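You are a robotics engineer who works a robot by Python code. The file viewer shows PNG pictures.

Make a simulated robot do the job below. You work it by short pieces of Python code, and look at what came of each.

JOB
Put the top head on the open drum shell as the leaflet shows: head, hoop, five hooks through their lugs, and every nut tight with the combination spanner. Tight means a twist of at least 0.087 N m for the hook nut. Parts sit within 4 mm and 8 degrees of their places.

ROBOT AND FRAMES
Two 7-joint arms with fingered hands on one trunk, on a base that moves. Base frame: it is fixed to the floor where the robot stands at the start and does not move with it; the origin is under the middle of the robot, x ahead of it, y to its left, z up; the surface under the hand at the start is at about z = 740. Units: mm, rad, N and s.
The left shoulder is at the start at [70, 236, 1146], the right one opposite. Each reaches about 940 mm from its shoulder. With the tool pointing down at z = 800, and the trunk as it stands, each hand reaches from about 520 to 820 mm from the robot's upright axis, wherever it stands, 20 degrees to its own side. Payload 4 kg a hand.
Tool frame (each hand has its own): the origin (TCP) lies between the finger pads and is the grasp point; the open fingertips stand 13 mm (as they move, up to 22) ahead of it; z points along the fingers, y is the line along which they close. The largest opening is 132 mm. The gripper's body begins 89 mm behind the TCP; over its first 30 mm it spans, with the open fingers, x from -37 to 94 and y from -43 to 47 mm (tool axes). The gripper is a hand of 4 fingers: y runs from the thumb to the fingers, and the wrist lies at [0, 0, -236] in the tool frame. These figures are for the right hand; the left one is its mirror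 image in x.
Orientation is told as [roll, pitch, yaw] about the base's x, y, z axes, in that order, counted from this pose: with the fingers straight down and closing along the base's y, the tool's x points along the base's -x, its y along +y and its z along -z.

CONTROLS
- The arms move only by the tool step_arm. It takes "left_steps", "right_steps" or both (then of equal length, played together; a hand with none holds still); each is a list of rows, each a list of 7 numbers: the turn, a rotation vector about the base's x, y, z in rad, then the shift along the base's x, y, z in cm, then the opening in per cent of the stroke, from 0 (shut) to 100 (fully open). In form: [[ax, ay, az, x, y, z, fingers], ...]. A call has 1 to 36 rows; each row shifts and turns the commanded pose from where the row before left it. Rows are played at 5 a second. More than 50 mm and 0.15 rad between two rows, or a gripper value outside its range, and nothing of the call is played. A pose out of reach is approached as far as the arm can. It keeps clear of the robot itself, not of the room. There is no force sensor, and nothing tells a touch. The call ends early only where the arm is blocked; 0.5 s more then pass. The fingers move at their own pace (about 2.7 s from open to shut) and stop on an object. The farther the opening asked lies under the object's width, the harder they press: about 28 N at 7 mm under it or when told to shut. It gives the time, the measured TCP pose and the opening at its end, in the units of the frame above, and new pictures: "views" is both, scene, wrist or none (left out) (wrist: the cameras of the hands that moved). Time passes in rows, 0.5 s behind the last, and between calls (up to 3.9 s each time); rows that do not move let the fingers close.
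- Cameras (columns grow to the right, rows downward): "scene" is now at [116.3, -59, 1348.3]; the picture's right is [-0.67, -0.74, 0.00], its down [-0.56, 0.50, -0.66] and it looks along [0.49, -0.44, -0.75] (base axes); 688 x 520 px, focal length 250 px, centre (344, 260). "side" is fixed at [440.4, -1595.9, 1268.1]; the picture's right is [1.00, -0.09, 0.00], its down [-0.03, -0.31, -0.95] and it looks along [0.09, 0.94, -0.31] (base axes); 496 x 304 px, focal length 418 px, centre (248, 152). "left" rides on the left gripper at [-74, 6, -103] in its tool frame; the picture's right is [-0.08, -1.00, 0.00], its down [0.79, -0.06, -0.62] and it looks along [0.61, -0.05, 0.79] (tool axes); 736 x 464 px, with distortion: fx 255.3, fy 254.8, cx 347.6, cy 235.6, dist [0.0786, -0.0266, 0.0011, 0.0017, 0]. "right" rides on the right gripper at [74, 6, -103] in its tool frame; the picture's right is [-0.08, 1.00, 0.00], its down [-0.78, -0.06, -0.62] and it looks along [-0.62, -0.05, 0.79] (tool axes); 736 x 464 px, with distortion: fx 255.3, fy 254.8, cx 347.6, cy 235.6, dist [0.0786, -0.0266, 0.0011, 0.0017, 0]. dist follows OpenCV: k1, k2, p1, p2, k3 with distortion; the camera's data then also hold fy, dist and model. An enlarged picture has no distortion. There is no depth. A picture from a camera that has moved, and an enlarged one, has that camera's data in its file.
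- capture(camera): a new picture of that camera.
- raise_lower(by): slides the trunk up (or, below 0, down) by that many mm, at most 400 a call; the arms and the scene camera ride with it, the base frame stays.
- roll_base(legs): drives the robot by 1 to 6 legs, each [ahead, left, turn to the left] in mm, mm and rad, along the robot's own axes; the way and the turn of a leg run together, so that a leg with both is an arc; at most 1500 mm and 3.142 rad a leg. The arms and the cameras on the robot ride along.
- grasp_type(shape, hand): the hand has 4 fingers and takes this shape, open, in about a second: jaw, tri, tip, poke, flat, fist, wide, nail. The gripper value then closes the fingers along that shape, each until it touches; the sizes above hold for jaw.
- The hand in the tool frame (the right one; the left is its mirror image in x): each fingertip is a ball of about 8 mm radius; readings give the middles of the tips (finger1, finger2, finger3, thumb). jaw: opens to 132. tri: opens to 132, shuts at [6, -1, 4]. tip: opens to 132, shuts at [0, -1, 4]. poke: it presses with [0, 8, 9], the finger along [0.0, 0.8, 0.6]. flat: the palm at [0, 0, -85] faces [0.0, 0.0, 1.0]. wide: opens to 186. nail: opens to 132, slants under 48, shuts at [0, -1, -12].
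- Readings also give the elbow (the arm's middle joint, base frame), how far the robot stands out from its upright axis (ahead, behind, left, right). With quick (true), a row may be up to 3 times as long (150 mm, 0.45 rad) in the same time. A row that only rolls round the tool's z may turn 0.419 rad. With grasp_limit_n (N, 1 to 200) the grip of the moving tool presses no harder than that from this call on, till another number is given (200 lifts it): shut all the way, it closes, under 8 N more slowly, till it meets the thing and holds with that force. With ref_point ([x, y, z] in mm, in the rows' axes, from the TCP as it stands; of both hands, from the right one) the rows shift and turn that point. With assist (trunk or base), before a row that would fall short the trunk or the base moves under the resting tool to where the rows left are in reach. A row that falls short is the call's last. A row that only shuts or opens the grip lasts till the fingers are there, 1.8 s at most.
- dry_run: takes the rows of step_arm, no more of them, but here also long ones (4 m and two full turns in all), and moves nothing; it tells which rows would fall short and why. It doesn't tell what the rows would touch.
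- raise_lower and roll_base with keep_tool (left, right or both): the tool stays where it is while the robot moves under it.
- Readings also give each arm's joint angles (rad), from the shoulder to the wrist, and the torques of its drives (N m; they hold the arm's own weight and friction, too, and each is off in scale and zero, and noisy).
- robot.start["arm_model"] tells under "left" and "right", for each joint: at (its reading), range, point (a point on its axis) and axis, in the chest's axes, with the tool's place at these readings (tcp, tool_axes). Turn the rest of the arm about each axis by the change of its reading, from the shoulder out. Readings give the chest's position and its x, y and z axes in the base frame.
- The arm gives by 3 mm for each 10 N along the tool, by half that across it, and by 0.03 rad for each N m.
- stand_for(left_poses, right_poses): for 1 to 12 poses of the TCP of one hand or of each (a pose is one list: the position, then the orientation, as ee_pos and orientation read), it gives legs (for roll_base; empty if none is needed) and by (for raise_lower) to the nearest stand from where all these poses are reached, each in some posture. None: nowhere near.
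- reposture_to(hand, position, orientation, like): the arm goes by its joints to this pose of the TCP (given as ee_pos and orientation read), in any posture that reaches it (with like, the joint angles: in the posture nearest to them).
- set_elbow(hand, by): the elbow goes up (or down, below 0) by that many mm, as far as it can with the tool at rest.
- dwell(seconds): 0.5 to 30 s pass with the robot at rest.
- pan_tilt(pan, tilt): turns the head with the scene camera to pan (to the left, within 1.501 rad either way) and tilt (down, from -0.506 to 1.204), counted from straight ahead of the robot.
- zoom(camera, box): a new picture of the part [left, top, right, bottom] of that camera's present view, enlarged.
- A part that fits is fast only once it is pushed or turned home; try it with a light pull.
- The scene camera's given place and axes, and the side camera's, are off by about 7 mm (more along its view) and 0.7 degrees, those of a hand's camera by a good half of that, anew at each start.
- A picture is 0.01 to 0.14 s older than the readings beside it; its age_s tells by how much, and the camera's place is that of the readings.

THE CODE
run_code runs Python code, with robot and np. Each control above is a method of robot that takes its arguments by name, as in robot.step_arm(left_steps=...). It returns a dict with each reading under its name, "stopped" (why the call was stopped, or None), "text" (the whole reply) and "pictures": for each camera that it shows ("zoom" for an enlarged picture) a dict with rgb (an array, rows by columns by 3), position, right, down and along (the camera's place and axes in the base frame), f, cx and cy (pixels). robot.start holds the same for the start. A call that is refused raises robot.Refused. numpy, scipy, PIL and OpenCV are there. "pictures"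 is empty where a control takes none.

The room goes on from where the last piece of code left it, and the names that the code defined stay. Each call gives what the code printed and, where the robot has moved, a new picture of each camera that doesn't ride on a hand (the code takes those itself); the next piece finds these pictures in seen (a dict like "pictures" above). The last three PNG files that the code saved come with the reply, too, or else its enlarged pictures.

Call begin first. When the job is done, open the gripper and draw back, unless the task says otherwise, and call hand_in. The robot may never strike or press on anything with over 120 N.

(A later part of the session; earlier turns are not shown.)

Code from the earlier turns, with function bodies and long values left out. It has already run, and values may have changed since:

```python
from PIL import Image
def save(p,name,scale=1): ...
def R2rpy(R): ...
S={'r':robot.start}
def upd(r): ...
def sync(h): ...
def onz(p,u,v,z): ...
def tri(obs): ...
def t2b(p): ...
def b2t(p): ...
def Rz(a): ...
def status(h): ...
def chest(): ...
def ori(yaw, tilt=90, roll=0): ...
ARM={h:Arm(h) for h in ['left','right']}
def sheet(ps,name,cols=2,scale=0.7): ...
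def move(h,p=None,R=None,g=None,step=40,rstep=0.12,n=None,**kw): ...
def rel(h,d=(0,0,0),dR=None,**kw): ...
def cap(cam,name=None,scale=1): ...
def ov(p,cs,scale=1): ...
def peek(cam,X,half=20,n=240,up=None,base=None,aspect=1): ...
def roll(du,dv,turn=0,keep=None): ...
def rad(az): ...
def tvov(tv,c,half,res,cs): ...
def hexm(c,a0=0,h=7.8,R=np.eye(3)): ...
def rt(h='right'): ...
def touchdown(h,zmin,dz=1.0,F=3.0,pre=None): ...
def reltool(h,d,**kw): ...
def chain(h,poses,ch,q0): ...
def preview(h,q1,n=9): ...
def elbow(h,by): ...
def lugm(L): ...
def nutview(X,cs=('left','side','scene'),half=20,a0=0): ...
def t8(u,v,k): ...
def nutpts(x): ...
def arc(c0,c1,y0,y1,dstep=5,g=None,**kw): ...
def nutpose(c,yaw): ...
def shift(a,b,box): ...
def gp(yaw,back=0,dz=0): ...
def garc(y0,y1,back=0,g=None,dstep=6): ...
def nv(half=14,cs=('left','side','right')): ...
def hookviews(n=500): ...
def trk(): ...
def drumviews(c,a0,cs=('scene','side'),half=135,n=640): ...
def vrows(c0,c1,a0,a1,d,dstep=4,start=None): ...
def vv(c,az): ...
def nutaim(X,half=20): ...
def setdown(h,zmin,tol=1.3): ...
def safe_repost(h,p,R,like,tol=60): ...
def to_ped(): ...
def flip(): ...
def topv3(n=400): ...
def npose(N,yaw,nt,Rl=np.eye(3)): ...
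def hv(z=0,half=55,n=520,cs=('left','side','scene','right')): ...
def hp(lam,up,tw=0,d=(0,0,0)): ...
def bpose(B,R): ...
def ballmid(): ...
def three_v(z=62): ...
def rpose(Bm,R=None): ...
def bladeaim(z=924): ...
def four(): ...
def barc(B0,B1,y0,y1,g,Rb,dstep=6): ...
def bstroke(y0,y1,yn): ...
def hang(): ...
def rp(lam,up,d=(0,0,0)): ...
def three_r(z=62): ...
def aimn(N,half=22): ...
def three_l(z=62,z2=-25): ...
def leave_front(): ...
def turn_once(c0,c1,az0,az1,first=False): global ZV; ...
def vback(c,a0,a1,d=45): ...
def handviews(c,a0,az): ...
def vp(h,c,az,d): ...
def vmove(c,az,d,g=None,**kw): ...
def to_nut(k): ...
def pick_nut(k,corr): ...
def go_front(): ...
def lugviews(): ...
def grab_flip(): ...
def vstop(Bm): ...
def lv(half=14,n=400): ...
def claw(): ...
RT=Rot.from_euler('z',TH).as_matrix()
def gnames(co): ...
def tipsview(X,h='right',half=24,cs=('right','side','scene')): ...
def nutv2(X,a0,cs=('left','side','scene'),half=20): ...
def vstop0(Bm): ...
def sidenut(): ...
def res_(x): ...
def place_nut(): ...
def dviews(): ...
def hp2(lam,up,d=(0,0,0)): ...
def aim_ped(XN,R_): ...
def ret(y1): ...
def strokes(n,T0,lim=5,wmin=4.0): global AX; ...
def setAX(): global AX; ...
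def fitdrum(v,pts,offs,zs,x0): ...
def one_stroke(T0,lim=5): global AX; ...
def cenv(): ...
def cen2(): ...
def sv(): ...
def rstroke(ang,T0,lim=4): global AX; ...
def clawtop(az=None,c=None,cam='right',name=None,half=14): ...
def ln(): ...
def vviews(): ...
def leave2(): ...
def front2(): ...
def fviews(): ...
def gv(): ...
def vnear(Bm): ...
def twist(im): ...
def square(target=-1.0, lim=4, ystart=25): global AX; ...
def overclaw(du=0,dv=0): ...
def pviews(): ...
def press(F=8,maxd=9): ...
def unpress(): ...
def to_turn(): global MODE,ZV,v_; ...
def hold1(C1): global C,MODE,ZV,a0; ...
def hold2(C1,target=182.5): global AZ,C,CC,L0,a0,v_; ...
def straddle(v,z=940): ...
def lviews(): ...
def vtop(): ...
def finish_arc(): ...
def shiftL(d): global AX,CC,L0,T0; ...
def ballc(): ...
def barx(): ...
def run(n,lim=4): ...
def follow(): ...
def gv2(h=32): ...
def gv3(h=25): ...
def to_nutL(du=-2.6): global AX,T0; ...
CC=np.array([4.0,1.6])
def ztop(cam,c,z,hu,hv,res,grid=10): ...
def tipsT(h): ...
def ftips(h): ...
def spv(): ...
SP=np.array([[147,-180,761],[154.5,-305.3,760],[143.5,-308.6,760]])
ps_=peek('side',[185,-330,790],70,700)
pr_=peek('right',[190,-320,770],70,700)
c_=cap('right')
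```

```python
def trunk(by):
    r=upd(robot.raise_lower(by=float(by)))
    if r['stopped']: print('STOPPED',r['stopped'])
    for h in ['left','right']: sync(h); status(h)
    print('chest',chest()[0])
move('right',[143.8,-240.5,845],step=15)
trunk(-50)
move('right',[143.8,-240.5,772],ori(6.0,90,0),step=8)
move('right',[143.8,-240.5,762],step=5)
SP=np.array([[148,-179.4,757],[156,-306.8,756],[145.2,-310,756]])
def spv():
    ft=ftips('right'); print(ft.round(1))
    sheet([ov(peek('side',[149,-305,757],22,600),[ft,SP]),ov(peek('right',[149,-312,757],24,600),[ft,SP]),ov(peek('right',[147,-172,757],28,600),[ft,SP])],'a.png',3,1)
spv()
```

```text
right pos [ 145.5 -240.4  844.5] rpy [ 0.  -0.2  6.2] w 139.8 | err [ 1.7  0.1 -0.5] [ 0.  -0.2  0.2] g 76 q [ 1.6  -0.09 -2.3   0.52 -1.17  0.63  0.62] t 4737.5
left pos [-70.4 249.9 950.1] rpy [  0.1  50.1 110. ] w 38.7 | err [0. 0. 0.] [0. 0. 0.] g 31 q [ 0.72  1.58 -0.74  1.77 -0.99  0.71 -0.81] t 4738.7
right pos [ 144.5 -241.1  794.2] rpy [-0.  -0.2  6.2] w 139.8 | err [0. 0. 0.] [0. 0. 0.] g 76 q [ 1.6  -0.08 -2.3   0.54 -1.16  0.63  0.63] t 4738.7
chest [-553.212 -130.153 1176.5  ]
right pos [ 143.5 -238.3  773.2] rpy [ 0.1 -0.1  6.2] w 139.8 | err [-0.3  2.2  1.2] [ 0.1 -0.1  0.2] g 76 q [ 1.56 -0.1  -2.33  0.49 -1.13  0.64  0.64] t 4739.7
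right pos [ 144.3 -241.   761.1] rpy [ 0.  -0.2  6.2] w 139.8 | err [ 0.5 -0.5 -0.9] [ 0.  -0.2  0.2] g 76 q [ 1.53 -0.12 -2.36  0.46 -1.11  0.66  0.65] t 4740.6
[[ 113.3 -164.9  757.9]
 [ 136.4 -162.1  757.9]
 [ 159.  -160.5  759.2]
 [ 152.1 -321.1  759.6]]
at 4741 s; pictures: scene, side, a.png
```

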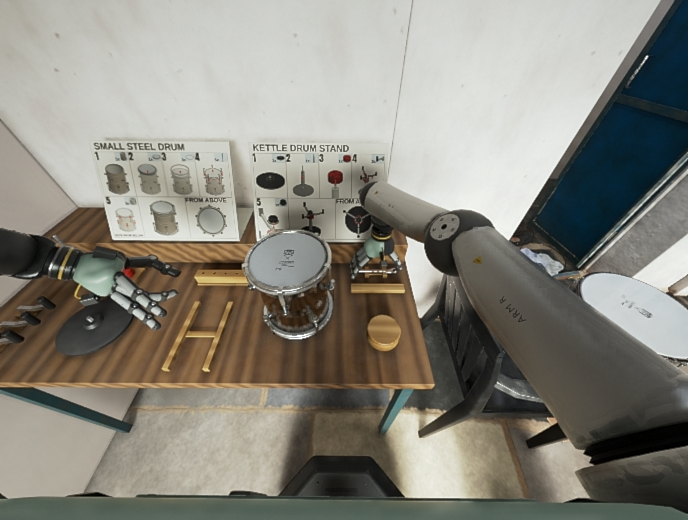

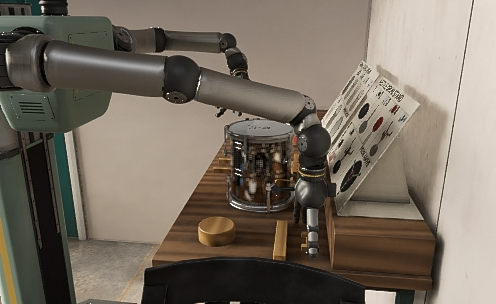

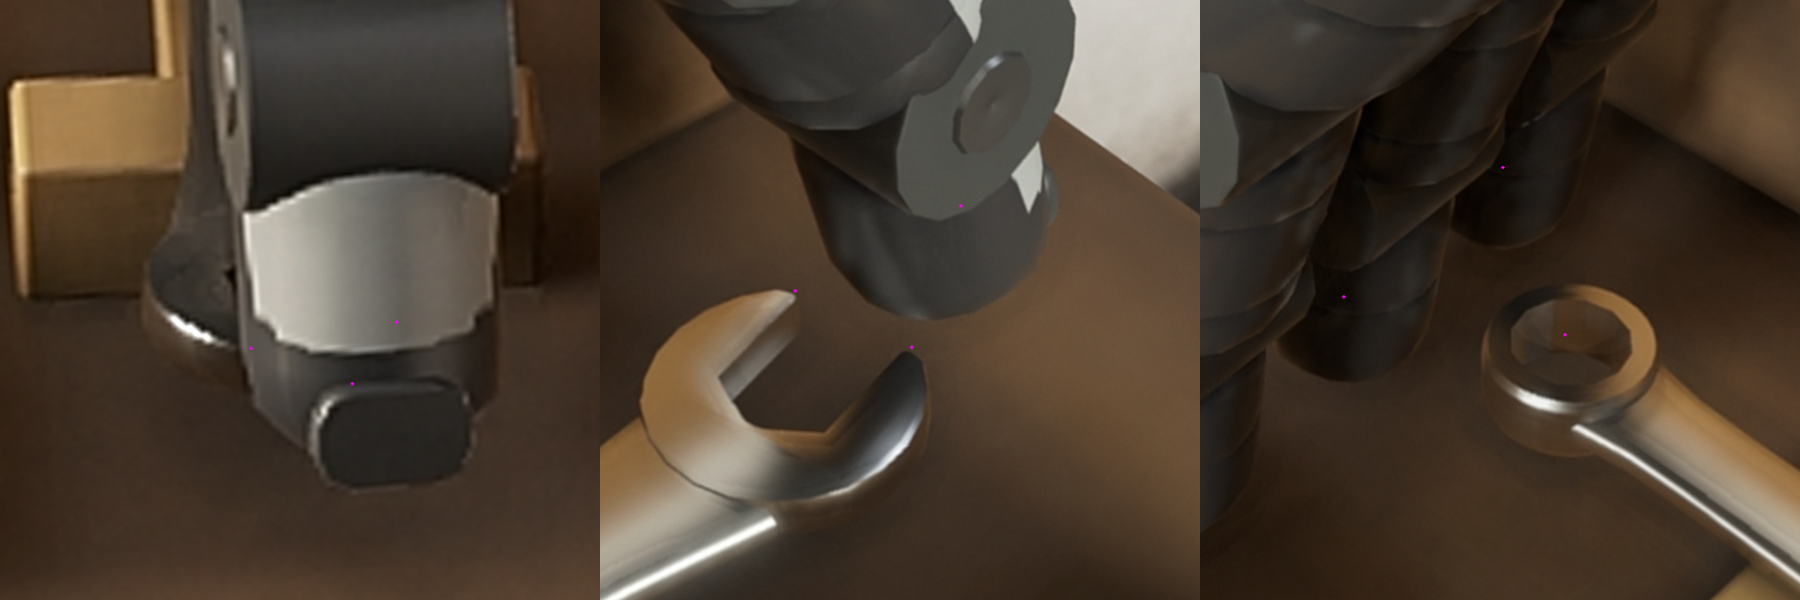

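```python
move('right',[143.8,-240.5,757.6],step=2)
print(ftips('right').round(1))
move('right',g=71,n=3,q=True,grasp_limit_n=6); print(ftips('right').round(1))
move('right',g=62,n=8,grasp_limit_n=6); move('right',n=4,q=True)
spv(); print(S['r']['right_grip_width'])
```

```text
right pos [ 143.3 -241.   758.3] rpy [ 0.1 -0.1  6.2] w 139.8 | err [-0.5 -0.5  0.7] [ 0.1 -0.1  0.2] g 76 q [ 1.52 -0.13 -2.38  0.44 -1.09  0.67  0.65] t 4741.4
[[ 112.2 -164.9  755.3]
 [ 135.4 -162.1  755.2]
 [ 157.9 -160.5  756.4]
 [ 151.  -321.2  756.7]]
[[ 112.7 -174.5  751.8]
 [ 135.5 -170.4  753. ]
 [ 158.1 -163.8  753.5]
 [ 151.7 -314.2  754.5]]
right pos [ 142.6 -240.   757.8] rpy [ 0.1 -0.2  6.2] w 128.9 | err [-1.2  0.5  0.2] [ 0.1 -0.2  0.2] g 62 q [ 1.52 -0.13 -2.38  0.44 -1.1   0.67  0.65] t 4744.7
[[ 112.7 -176.   751.5]
 [ 135.  -170.6  752.4]
 [ 157.1 -164.   753.3]
 [ 151.  -312.3  753. ]]
128.9
at 4746 s; pictures: scene, side, a.png
```

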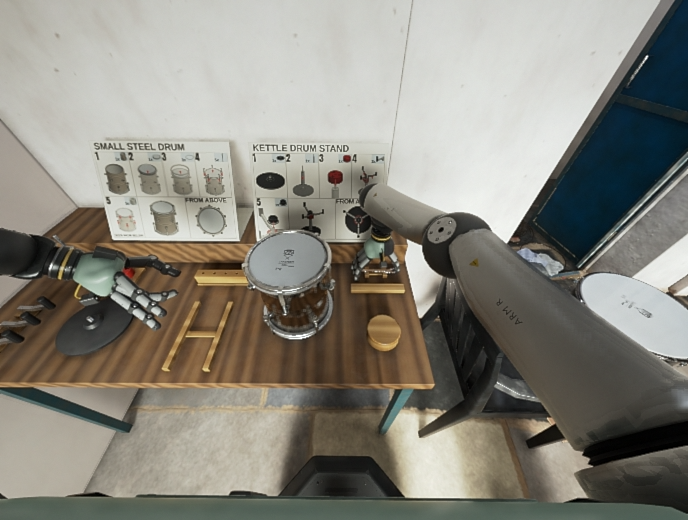

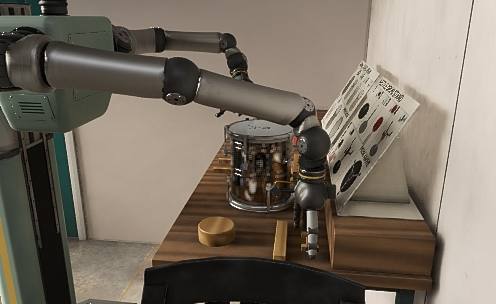

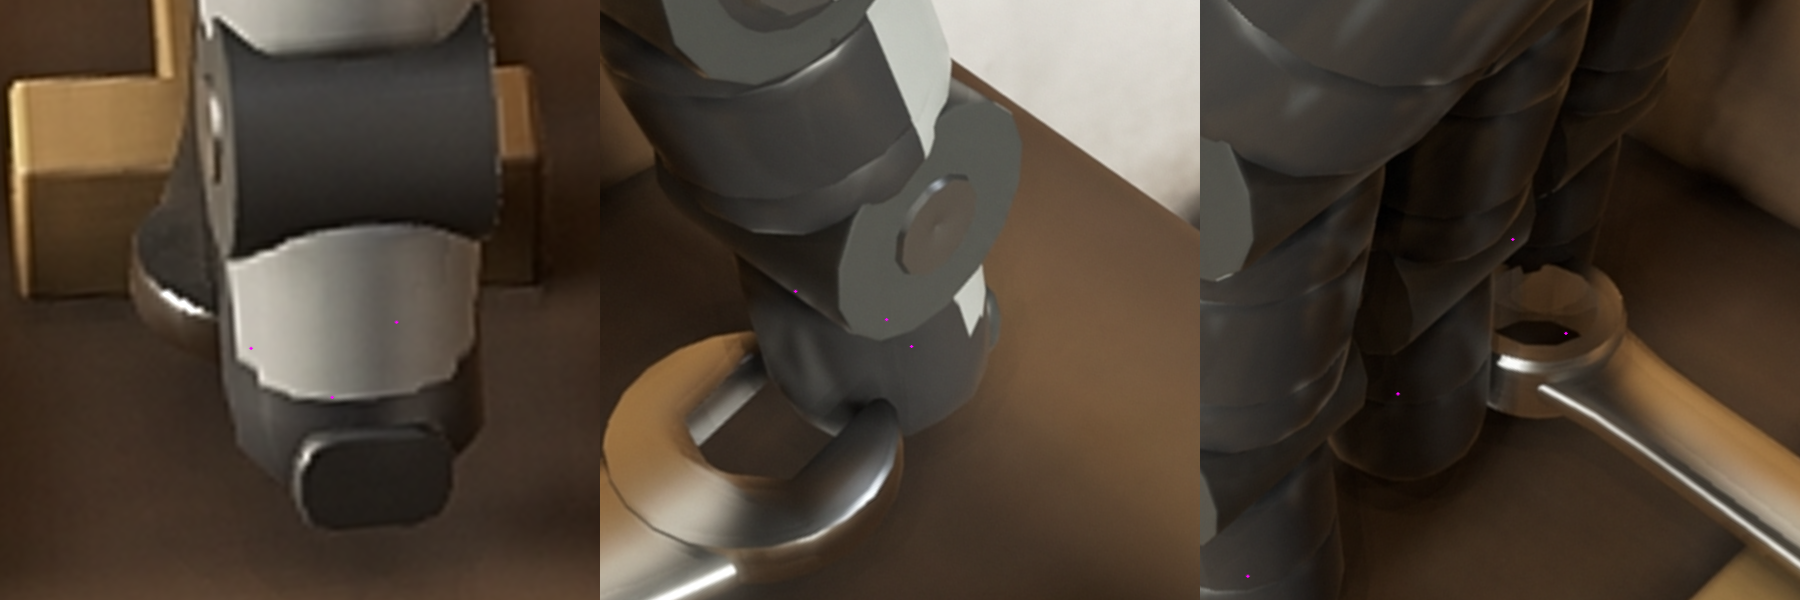

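```python
rel('right',[0,0,6],step=2,q=True); rel('right',[0,0,10],step=4)
ft=ftips('right'); print(ft.round(1))
sheet([peek('side',[149,-300,765],35,600),peek('right',[147,-240,770],55,600,aspect=2)],'a.png',2,1) if False else None
sheet([peek('side',[149,-300,765],35,600),peek('right',[149,-305,771],30,600),peek('right',[147,-178,771],30,600)],'a.png',3,1)
save(cap('right'),'b.png',2)
```

```text
right pos [ 144.7 -240.1  772.8] rpy [0.  0.4 6.1] w 128.3 | err [ 0.9  0.4 -0.8] [-0.   0.4  0.1] g 62 q [ 1.54 -0.13 -2.39  0.44 -1.12  0.71  0.64] t 4747.9
[[ 114.8 -176.1  766.7]
 [ 136.8 -171.3  766.9]
 [ 159.3 -164.2  767.9]
 [ 152.9 -312.4  768.1]]
at 4748 s; pictures: scene, side, a.png, b.png
```

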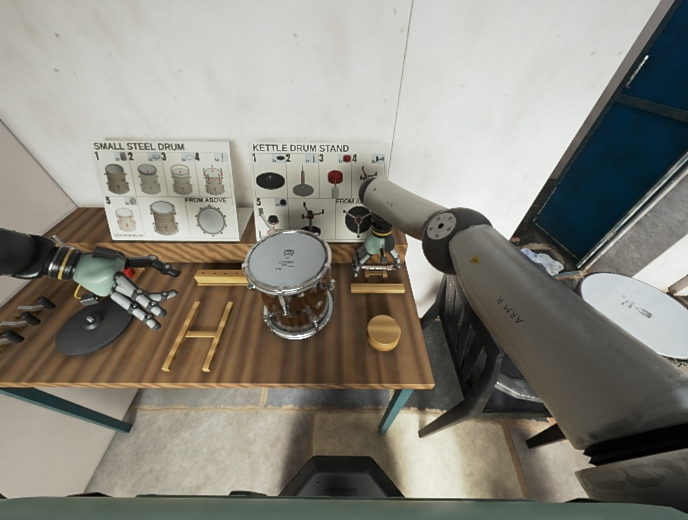

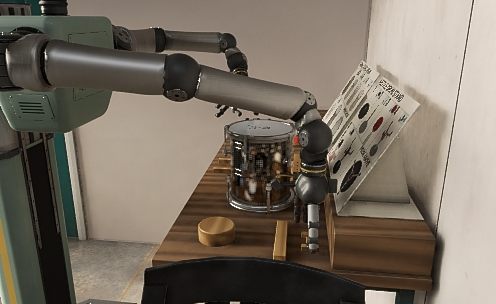

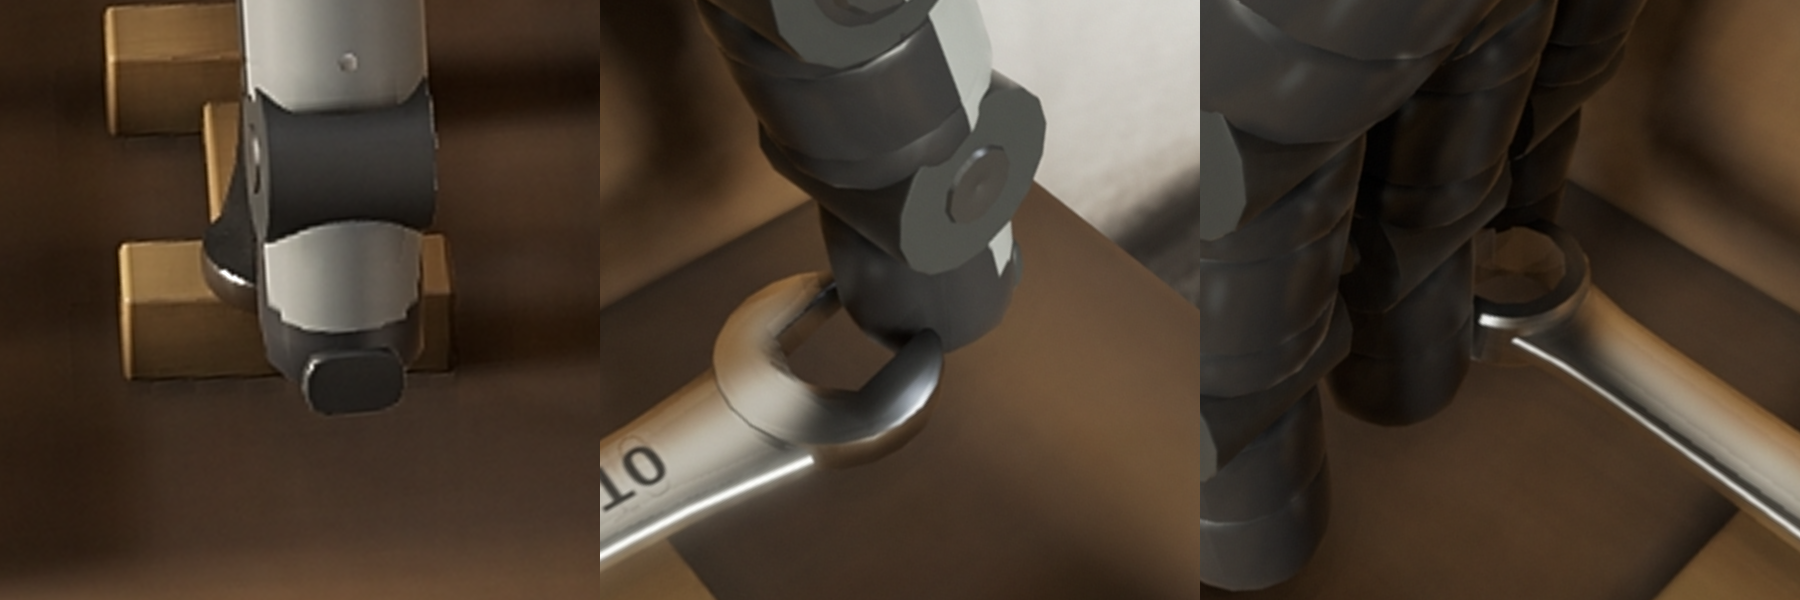

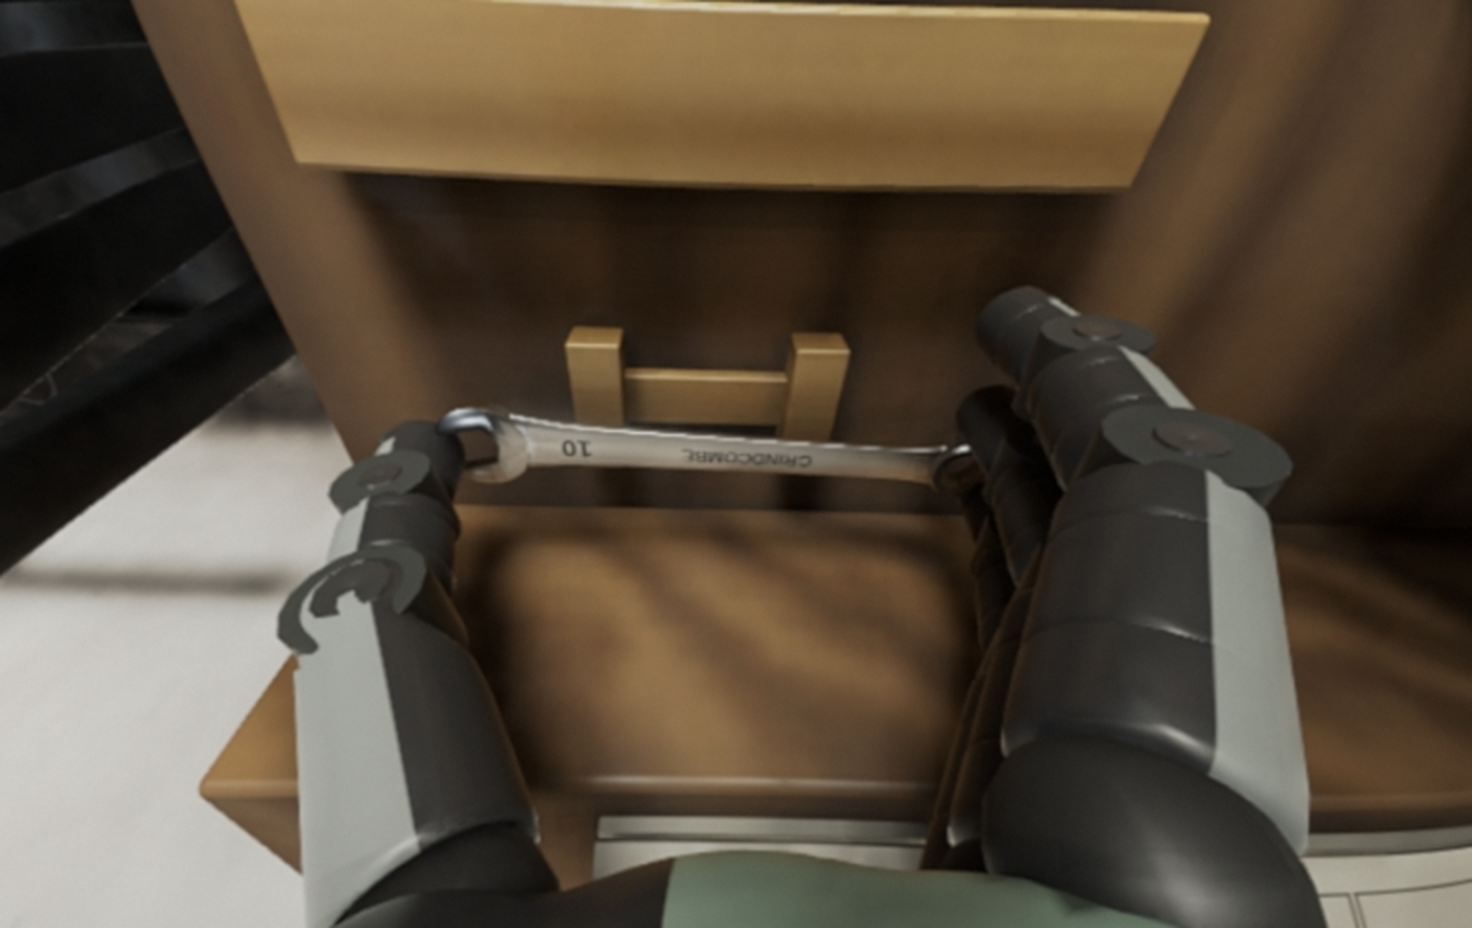

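```python
A_=ARM['right']; print([m for m in dir(A_) if not m.startswith('__')])
print([j['range'] for j in robot.start['arm_model']['right']['joints']] if 'joints' in robot.start['arm_model']['right'] else robot.start['arm_model']['right'])
print(chest())
```

```text
['K', 'K2', 'T', 'a', 'c', 'fk', 'ik', 'lim', 'margin', 'q0', 'tcp']
{'at': [-0.07173, 2.16735, 0.10332, 1.75458, -1.46224, 0.58486, 0.27122], 'range': [[-1.15192, 2.96706], [-0.40143, 2.56563], [-2.56563, 2.56563], [0.03491, 2.51327], [-1.46608, 1.46608], [-2.00713, 2.00713], [-3.00197, 3.00197]], 'point': [[66.6, -159.9, 0.8], [66.6, -233.1, 1.0], [70.7, -319.2, 59.5], [111.4, -518.3, 196.8], [391.3, -485.2, 190.0], [403.2, -527.1, 124.8], [403.5, -527.3, 69.8]], 'axis': [[0.0, -1.0, 0.0021], [-0.9976, 0.0001, 0.0688], [0.0387, -0.8261, 0.5622], [-0.0463, 0.5606, 0.8268], [0.2204, -0.8016, 0.5558], [0.9636, 0.2675, 0.0037], [0.0047, -0.0033, -1.0]], 'slides': [False, False, False, False, False, False, False], 'tcp': [404.3, -527.9, -111.6], 'tool_axes': [[-1.0, 0.0004, -0.0047], [0.0004, 1.0, -0.0033], [0.0047, -0.0033, -1.0]]}
(array([-553.895, -130.308, 1177.4  ]), array([[ 1.   ,  0.001,  0.004],
       [-0.001,  1.   ,  0.002],
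       [-0.004, -0.002,  1.   ]]))
at 4748 s; pictures: none, as the robot has not moved
```

```python
NAZ={'A':180,'B':252,'C':324,'D':36,'E':108}
def nutp(k,z=874.0): return np.r_[CC,z]+rad(NAZ[k])*106.3
Qnow=np.array(S['r']['right_joint angles'])
def marg(q): return float(np.min(np.minimum(q-A_.lim[:,0],A_.lim[:,1]-q)))
def scan(bu,bv,cz,L=88,turn=0):
    cp=np.array([bu+5,bv,cz]); cR=Rz(turn); out={}
    for k in NAZ:
        res=[]
        for s7 in (-2.5,0,2.5):
            q=Qnow.copy(); q[6]=s7; rr=[]
            for ph in (0,22,45,22,0,-22,-45):
                ha=NAZ[k]+ph; p=nutp(k,878.5)+rad(ha)*L; R_=ori(ha-180,90,0)
                q,e_,P_=A_.ik(cR.T@(p-cp),cR.T@R_,q,iters=60 if not rr else 30); rr.append((e_,marg(q),q[3],q[6]))
            rr=np.array(rr); res.append((rr[:,0].max(),rr[:,1].min(),rr[:,2].min(),rr[0,3]))
        res.sort(key=lambda t:(t[0]>1,-t[1])); out[k]=res[0]
    return out
import time as _t
t0_=_t.time()
for bu in (-560,-610):
  for bv in (-130,30,170,300):
    o_=scan(bu,bv,1177); print(bu,bv,' | '.join('%s e%.0f m%.2f el%.2f q7 %.1f'%(k,*o_[k]) for k in o_))
print(_t.time()-t0_)
```

```text
-560 -130 A e0 m0.05 el1.43 q7 2.0 | B e0 m0.27 el1.47 q7 0.2 | C e308 m0.02 el0.40 q7 -1.1 | D e312 m0.02 el0.45 q7 -1.6 | E e371 m0.02 el0.38 q7 -3.0
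-560 30 A e0 m0.28 el1.96 q7 1.9 | B e0 m0.21 el1.61 q7 -0.1 | C e193 m0.02 el0.47 q7 -1.7 | D e336 m0.02 el0.11 q7 -1.8 | E e265 m0.02 el0.96 q7 -3.0
-560 170 A e0 m0.13 el2.23 q7 1.6 | B e0 m0.10 el1.53 q7 -0.5 | C e90 m0.02 el0.47 q7 -2.0 | D e175 m0.02 el0.48 q7 -2.7 | E e325 m0.02 el1.41 q7 -3.0
-560 300 A e957 m0.02 el2.18 q7 -3.0 | B e5 m0.02 el1.28 q7 -0.9 | C e220 m0.02 el0.43 q7 -2.1 | D e184 m0.02 el0.47 q7 -3.0 | E e409 m0.02 el1.62 q7 -3.0
-610 -130 A e0 m0.03 el1.25 q7 1.8 | B e0 m0.25 el1.19 q7 0.1 | C e373 m0.02 el0.05 q7 -0.6 | D e334 m0.02 el0.45 q7 -1.6 | E e364 m0.02 el0.33 q7 -3.0
-610 30 A e0 m0.27 el1.80 q7 1.7 | B e0 m0.20 el1.35 q7 -0.2 | C e338 m0.02 el0.30 q7 -1.2 | D e339 m0.02 el0.46 q7 -1.8 | E e305 m0.02 el0.68 q7 -3.0
-610 170 A e0 m0.19 el2.06 q7 1.5 | B e0 m0.13 el1.27 q7 -0.6 | C e354 m0.02 el0.18 q7 -1.5 | D e477 m0.02 el0.21 q7 3.0 | E e374 m0.02 el1.18 q7 -3.0
-610 300 A e0 m0.06 el2.04 q7 1.1 | B e0 m0.05 el0.97 q7 -0.9 | C e541 m0.02 el0.17 q7 3.0 | D e356 m0.02 el0.17 q7 -2.6 | E e0 m0.02 el1.24 q7 2.5
18.58102512359619
at 4748 s; pictures: none, as the robot has not moved
```

```python
print({k:v for k,v in S['r'].items() if k not in ('pictures','text') and not k.startswith(('left','right'))})
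def bp(p,R): return [float(x) for x in t2b(p)]+[float(x) for x in R2rpy(RT@R)]
def swing(k,phs,L=88): return [bp(nutp(k,878.5)+rad(NAZ[k]+ph)*L,ori(NAZ[k]+ph-180,90,0)) for ph in phs]
for k,phs in [('A',(-40,0,40)),('B',(-40,0,40)),('C',(-50,-15,20)),('D',(-20,15,50)),('E',(-40,0,40))]:
    for h in ('right','left'):
        ps=swing(k,phs) if h=='right' else [bp(nutp(k,878.5)+rad(NAZ[k]+ph)*88,ori(NAZ[k]+ph-180,90,0)) for ph in phs]
        try:
            d=robot.stand_for(**{h+'_poses':ps}); print(k,h,d['text'][:260] if isinstance(d,dict) and 'text' in d else d)
        except Exception as ex_: print(k,h,ex_)
```

```text
{'stopped': None, 'time_s': 4747.9, 'trunk travel left (down, up)': [-655.0, 285.0], 'robot x, y, heading': [16.0, -451.7, -0.224], 'stands out': [759.0, 288.0, 645.0, 298.0], 'chest position': [21.0, -452.3, 1177.4], 'chest axes': [[0.9748, -0.2229, -0.0037], [0.2229, 0.9748, -0.0023], [0.0041, 0.0015, 1.0]], 'head pan, tilt': [0.0, 0.799]}
A right legs: []
by: 0.0
A left legs: []
by: 0.0
B right legs: []
by: 0.0
B left legs: [[0.0, -75.0, 0.0]]
by: 0.0
C right legs: [[150.0, 75.0, 0.0]]
by: 0.0
C left legs: [[75.0, 0.0, 0.0], [0.0, 0.0, -0.262]]
by: 0.0
D right legs: [[150.0, 150.0, 0.0], [0.0, 0.0, 0.262]]
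by: -100.0
D left legs: [[150.0, 75.0, 0.0]]
by: 0.0
E right legs: [[75.0, 225.0, 0.0]]
by: 0.0
E left legs: []
by: 0.0
at 4748 s; pictures: scene, side
```

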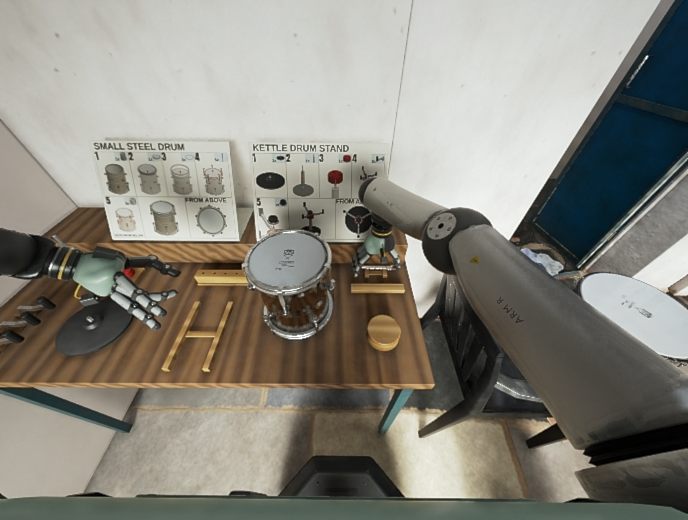

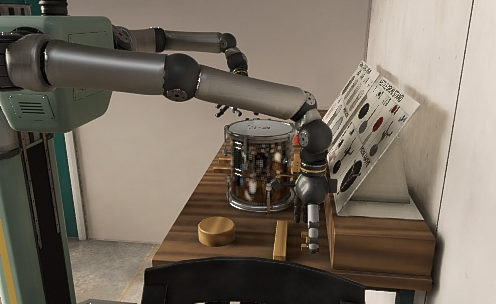

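```python
RANGE={'A':(-38,38),'B':(-38,38),'C':(-55,20),'D':(-20,55),'E':(-38,38)}
rng_=np.random.default_rng(0)
def sweepik(k,cp,cR,q,L=88,phs=None,A=None):
    A=A_ if A is None else A
    lo,hi=RANGE[k]; mid_=(lo+hi)/2; phs=[mid_,(mid_+hi)/2,hi,(mid_+hi)/2,mid_,(mid_+lo)/2,lo] if phs is None else phs; rr=[];q0=None
    for ph in phs:
        ha=NAZ[k]+ph; p=nutp(k,878.5)+rad(ha)*L; R_=ori(ha-180,90,0)
        q,e_,P_=A.ik(cR.T@(p-cp),cR.T@R_,q,iters=50 if not rr else 24); rr.append((e_,marg(q)))
        if q0 is None: q0=q.copy()
        if e_>1: return -1,q0
    return min(r[1] for r in rr),q0
SEEDS=[np.r_[Qnow[:6],s] for s in (-2,0,2)]+[np.array([0.5,1.2,-0.8,1.5,-0.8,0.6,s]) for s in (-2,0,2)]
def best(k,bu,bv,cz,turn=0):
    cp=np.array([bu+5,bv,cz]); return max((sweepik(k,cp,Rz(turn),s) for s in SEEDS),key=lambda t:t[0])
t0_=_t.time()
for cz in (1250,1380):
  for bu in (-430,-500):
    for bv in (80,200,330):
        print(cz,bu,bv,' | '.join('%s %.2f q7 %.1f'%(k,b_[0],b_[1][6]) for k in 'ABCDE' for b_ in [best(k,bu,bv,cz)]))
print(_t.time()-t0_)
```

```text
1250 -430 80 A -1.00 q7 2.3 | B 0.06 q7 -0.0 | C 0.21 q7 -1.2 | D 0.02 q7 -2.7 | E -1.00 q7 -3.0
1250 -430 200 A -1.00 q7 1.9 | B 0.06 q7 -0.5 | C 0.17 q7 -1.5 | D -1.00 q7 -2.8 | E -1.00 q7 -3.0
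1250 -430 330 A -1.00 q7 1.1 | B 0.07 q7 -0.9 | C 0.14 q7 -1.9 | D -1.00 q7 -3.0 | E -1.00 q7 -3.0
1250 -500 80 A 0.11 q7 2.0 | B 0.18 q7 -0.1 | C 0.20 q7 -1.4 | D -1.00 q7 -2.7 | E -1.00 q7 -3.0
1250 -500 200 A -1.00 q7 1.6 | B 0.11 q7 -0.5 | C 0.18 q7 -1.7 | D -1.00 q7 -2.9 | E -1.00 q7 -3.0
1250 -500 330 A 0.04 q7 1.1 | B 0.07 q7 -0.9 | C 0.15 q7 -2.0 | D -1.00 q7 -3.0 | E -1.00 q7 -3.0
1380 -430 80 A 0.20 q7 1.9 | B 0.24 q7 -0.2 | C 0.27 q7 -1.4 | D 0.07 q7 1.9 | E -1.00 q7 -3.0
1380 -430 200 A 0.15 q7 1.5 | B 0.34 q7 -0.6 | C 0.29 q7 -1.7 | D 0.14 q7 1.9 | E -1.00 q7 -3.0
1380 -430 330 A 0.17 q7 0.8 | B 0.38 q7 -1.0 | C 0.32 q7 -2.0 | D -1.00 q7 -3.0 | E -1.00 q7 -3.0
1380 -500 80 A 0.23 q7 1.7 | B 0.26 q7 -0.3 | C 0.24 q7 -1.6 | D 0.09 q7 1.6 | E 0.05 q7 2.6
1380 -500 200 A 0.22 q7 1.3 | B 0.30 q7 -0.7 | C 0.27 q7 -1.8 | D 0.06 q7 2.5 | E -1.00 q7 -3.0
1380 -500 330 A 0.23 q7 0.8 | B 0.36 q7 -1.0 | C 0.33 q7 2.4 | D 0.12 q7 2.6 | E 0.08 q7 2.4
32.22442936897278
at 4748 s; pictures: none, as the robot has not moved
```

```python
r_=upd(robot.pan_tilt(pan=0.9,tilt=0.75)); p1_=cap('scene')
for px in [(344,260)]: pass
save(p1_,'a.png',2)
print('elbows',b2t(S['r']['left_elbow']).round(0),b2t(S['r']['right_elbow']).round(0))
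```

```text
elbows [-461.  448. 1178.] [-144. -308. 1147.]
at 4749 s; pictures: scene, side, a.png
```

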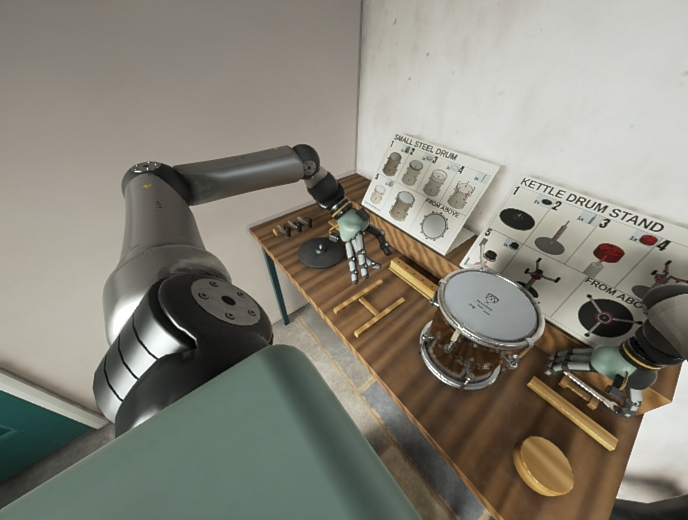

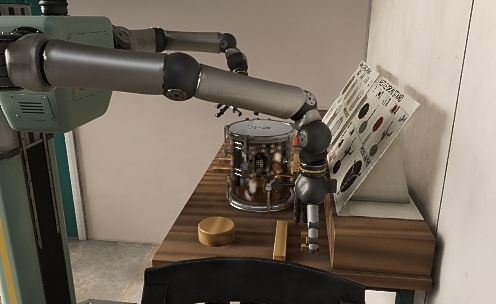

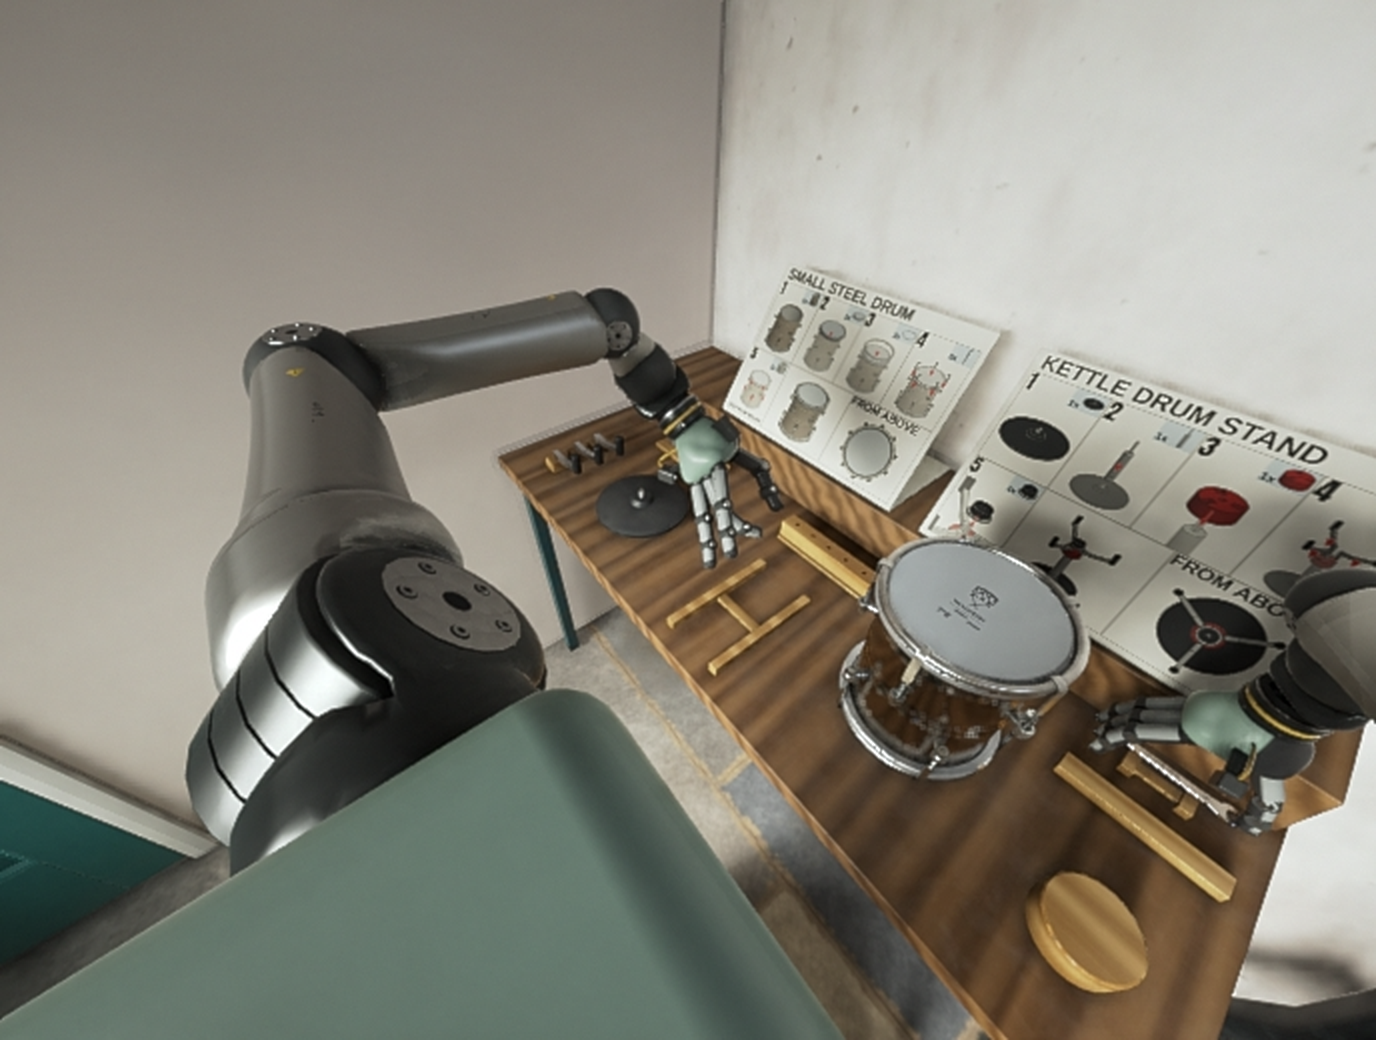

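```python
for nm,px,z_ in [('table corner',(498/2,455/2),739.5),('leg foot',(573/2,648/2),0),('wall foot',(600/2,617/2),0),('wall foot2',(215/2,848/2),0),('wall foot 3',(20/2,985/2),0),('rail1a',(670/2,622/2),752),('rail1b',(764/2,562/2),752),('rail2a',(711/2,667/2),752),('rail2b',(806/2,598/2),752)]:
    print(nm,onz(p1_,*px,z_).round(0))
Image.fromarray(ztop('scene',[-60,257],752,130,100,0.4)).save('a.png')
sheet([peek('side',[-100,230,760],70,600),peek('left',[-60,257,752],120,600)],'b.png',2,1)
```

```text
table corner [-217.  902.  740.]
leg foot [-182.  857.    0.]
wall foot [-52. 908.   0.]
wall foot2 [-1118.   892.     0.]
wall foot 3 [-1447.   845.     0.]
rail1a [-187.  307.  752.]
rail1b [ 14. 308. 752.]
rail2a [-186.  210.  752.]
rail2b [ 12. 211. 752.]
at 4749 s; pictures: a.png, b.png
```

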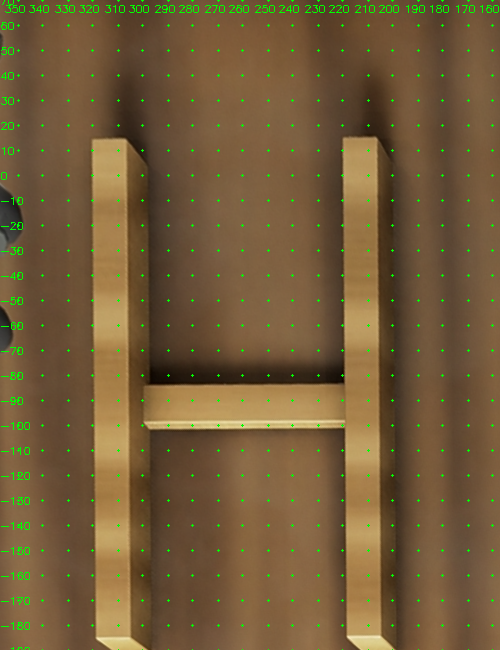

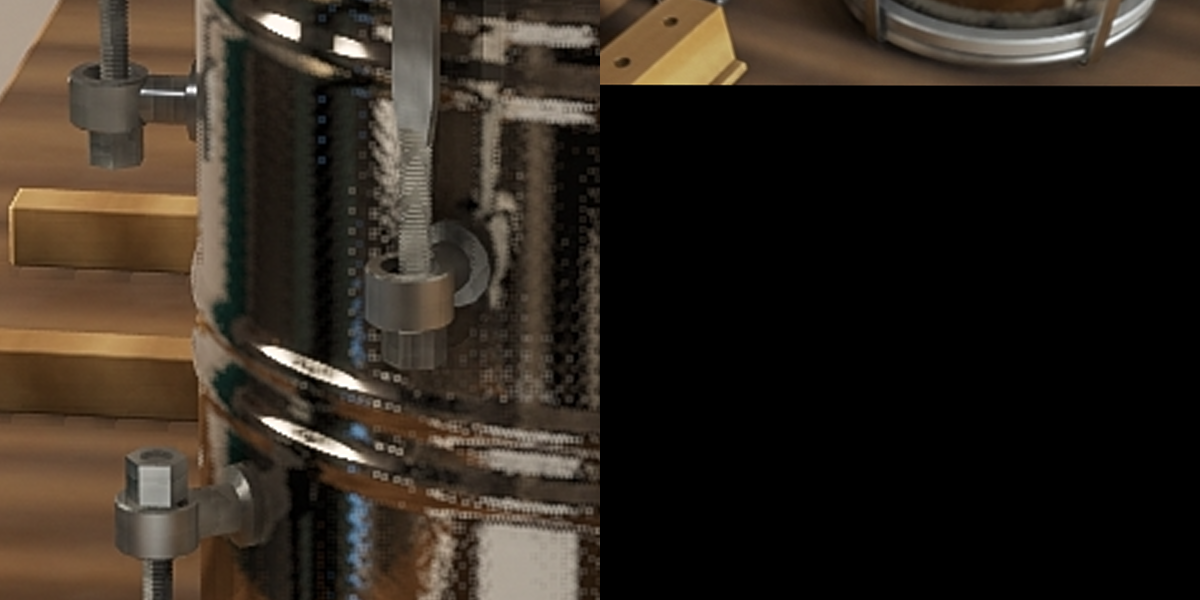

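```python
upd(robot.pan_tilt(pan=0.0,tilt=0.95))
move('right',n=3,q=True,grasp_limit_n=8)
move('right',[120,-240,800],step=8,q=True); move('right',[20,-250,840],step=12)
r_=upd(robot.set_elbow(hand='left',by=-170.)); sync('left'); status('left'); print(r_['stopped'],r_['stands out'],b2t(r_['left_elbow']).round(0))
trunk(175)
print(S['r']['right_fingertips']); save(cap('right'),'a.png',1.5)
```

```text
right pos [  20.8 -249.8  840.3] rpy [0.1 0.  6.2] w 124.6 | err [0.8 0.2 0.3] [0.1 0.  0.2] g 62 q [ 1.78  0.36 -1.97  1.49 -1.25  0.22  1.02] t 4756.5
left pos [-69.6 249.6 949.3] rpy [ -0.1  50.1 110. ] w 38.7 | err [0. 0. 0.] [0. 0. 0.] g 31 q [ 0.21  1.28  0.09  1.69 -1.45  0.51 -0.98] t 4758.4
None [630.0, 288.0, 636.0, 409.0] [-434.  436. 1086.]
left pos [ -69.9  251.1 1123.1] rpy [  0.1  50.1 110.1] w 38.7 | err [0. 0. 0.] [0. 0. 0.] g 31 q [ 0.22  1.28  0.09  1.69 -1.46  0.5  -0.98] t 4761.1
right pos [  23.  -250.  1014.3] rpy [0.2 0.1 6.1] w 124.9 | err [0. 0. 0.] [0. 0. 0.] g 62 q [ 1.78  0.36 -1.99  1.5  -1.24  0.22  1.02] t 4761.1
chest [-551.266 -128.788 1351.   ]
[[22.7, 64.6, 7.0], [0.1, 67.1, 5.7], [-23.2, 72.5, 4.6], [-1.0, -72.4, 3.3]]
at 4761 s; pictures: scene, side, a.png
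```

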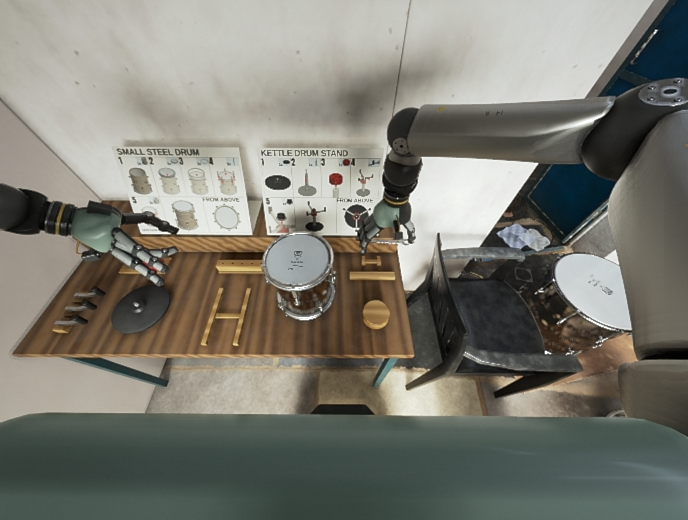

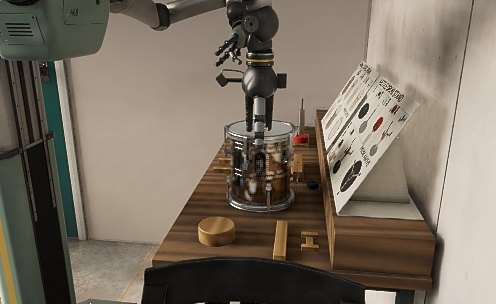

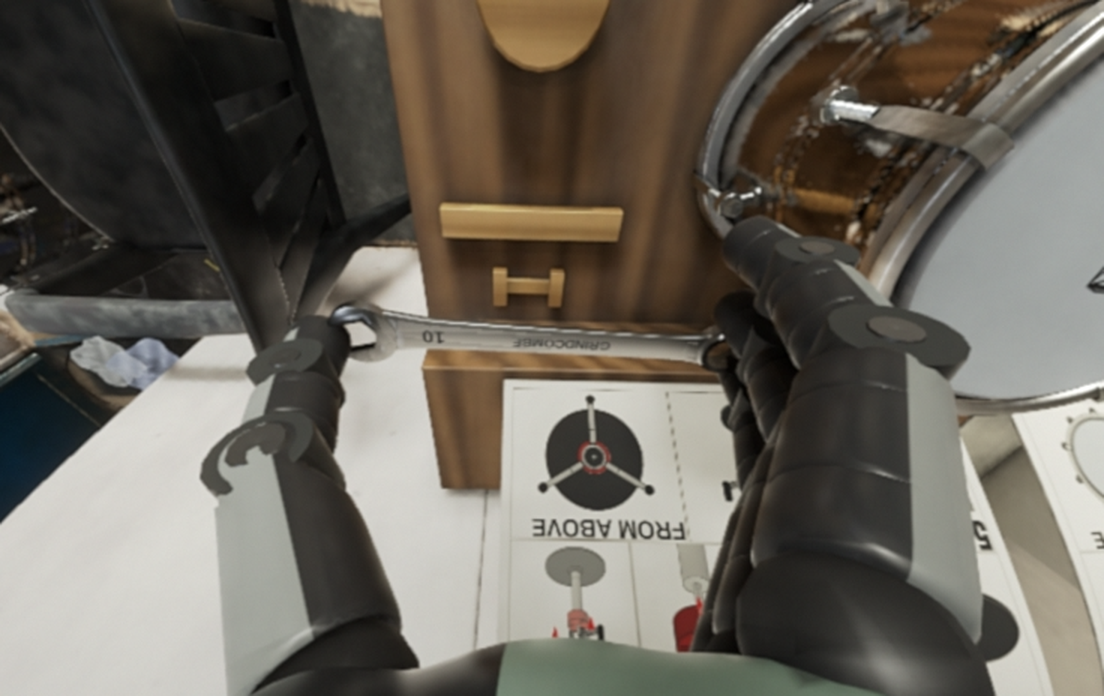

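```python
roll(40,330)
print(S['r']['right_fingertips'],S['r']['stands out'],b2t(S['r']['left_elbow']).round(0)); save(cap('right'),'a.png',1.5)
```

```text
base (array([-513.177,  197.674]), np.float64(0.08594366926962356))
left pos [ -30.5  582.7 1125.2] rpy [  0.1  50.  110.4] w 38.7 | err [0. 0. 0.] [0. 0. 0.] g 31 q [ 0.22  1.28  0.09  1.69 -1.46  0.5  -0.98] t 4764.0
right pos [  61.3   83.5 1015. ] rpy [0.3 0.1 6.3] w 124.9 | err [0. 0. 0.] [0. 0. 0.] g 62 q [ 1.79  0.36 -1.99  1.5  -1.24  0.22  1.03] t 4764.0
[[22.7, 64.6, 7.0], [0.1, 67.1, 5.7], [-23.2, 72.5, 4.6], [-1.0, -72.4, 3.3]] [630.0, 288.0, 637.0, 410.0] [-403.  769. 1264.]
at 4764 s; pictures: scene, side, a.png
```

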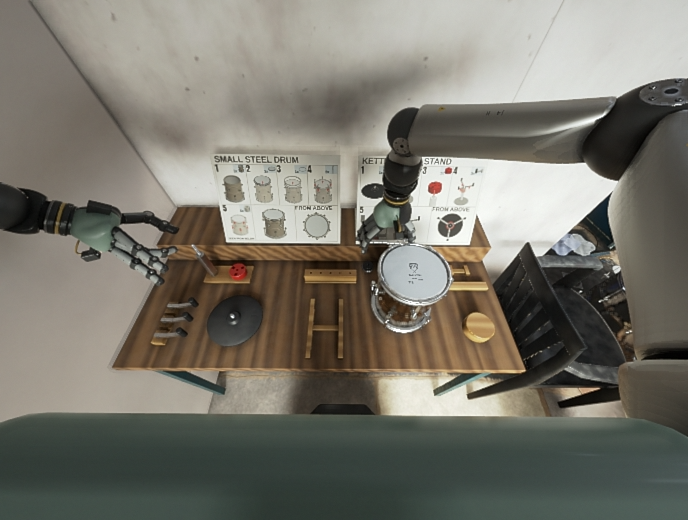

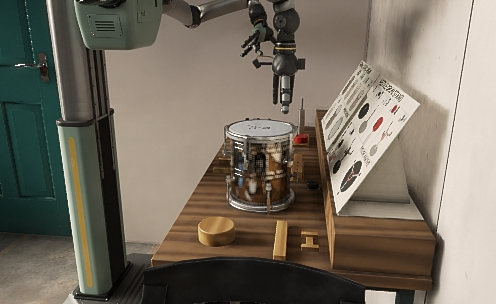

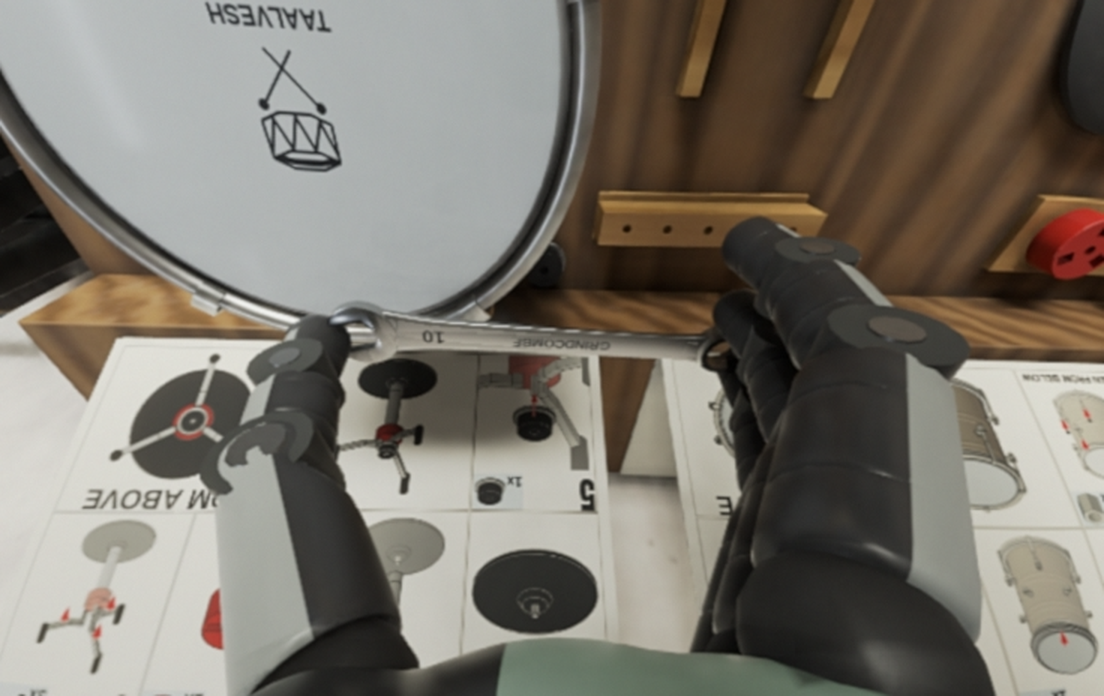

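```python
move('right',[-20,275,1010],ori(6,90,0),step=20,q=True); move('right',[-40,275,850],step=20)
move('right',None,ori(96,90,0),rstep=0.1); move('right',None,ori(186,90,0),rstep=0.1)
print(S['r']['right_fingertips'])
move('right',[-40,272,800],step=12)
Image.fromarray(ztop('right',[-40,265],759,50,100,0.15)).save('a.png'); save(cap('right'),'b.png',1.5)
```

```text
right pos [-41.7 273.2 849.5] rpy [-0.  -0.3  5.9] w 124.9 | err [-1.7 -1.8 -0.5] [ 0.  -0.3 -0.1] g 62 q [ 1.48 -0.12 -2.09  1.32 -1.05  0.02  1.37] t 4769.0
right pos [-41.7 272.9 849.8] rpy [ 0.1  0.1 96.2] w 124.8 | err [-1.7 -2.1 -0.2] [-0.1  0.   0.2] g 62 q [ 1.54 -0.16 -2.19  1.34 -0.96  0.11 -0.14] t 4772.6
right pos [-42.1 273.6 849.6] rpy [   0.     0.1 -174. ] w 124.8 | err [-2.1 -1.4 -0.4] [ 0.  -0.1 -0. ] g 62 q [ 1.53 -0.16 -2.18  1.33 -0.97  0.09 -1.72] t 4776.2
[[22.7, 64.6, 7.0], [0.1, 67.1, 5.7], [-23.2, 72.5, 4.6], [-1.0, -72.4, 3.3]]
right pos [-41.3 270.7 799.9] rpy [   0.    -0.1 -174. ] w 124.8 | err [-1.3 -1.3 -0.1] [-0.   0.1 -0. ] g 62 q [ 1.4  -0.17 -2.2   1.2  -0.95  0.05 -1.8 ] t 4777.8
at 4778 s; pictures: scene, side, a.png, b.png
```

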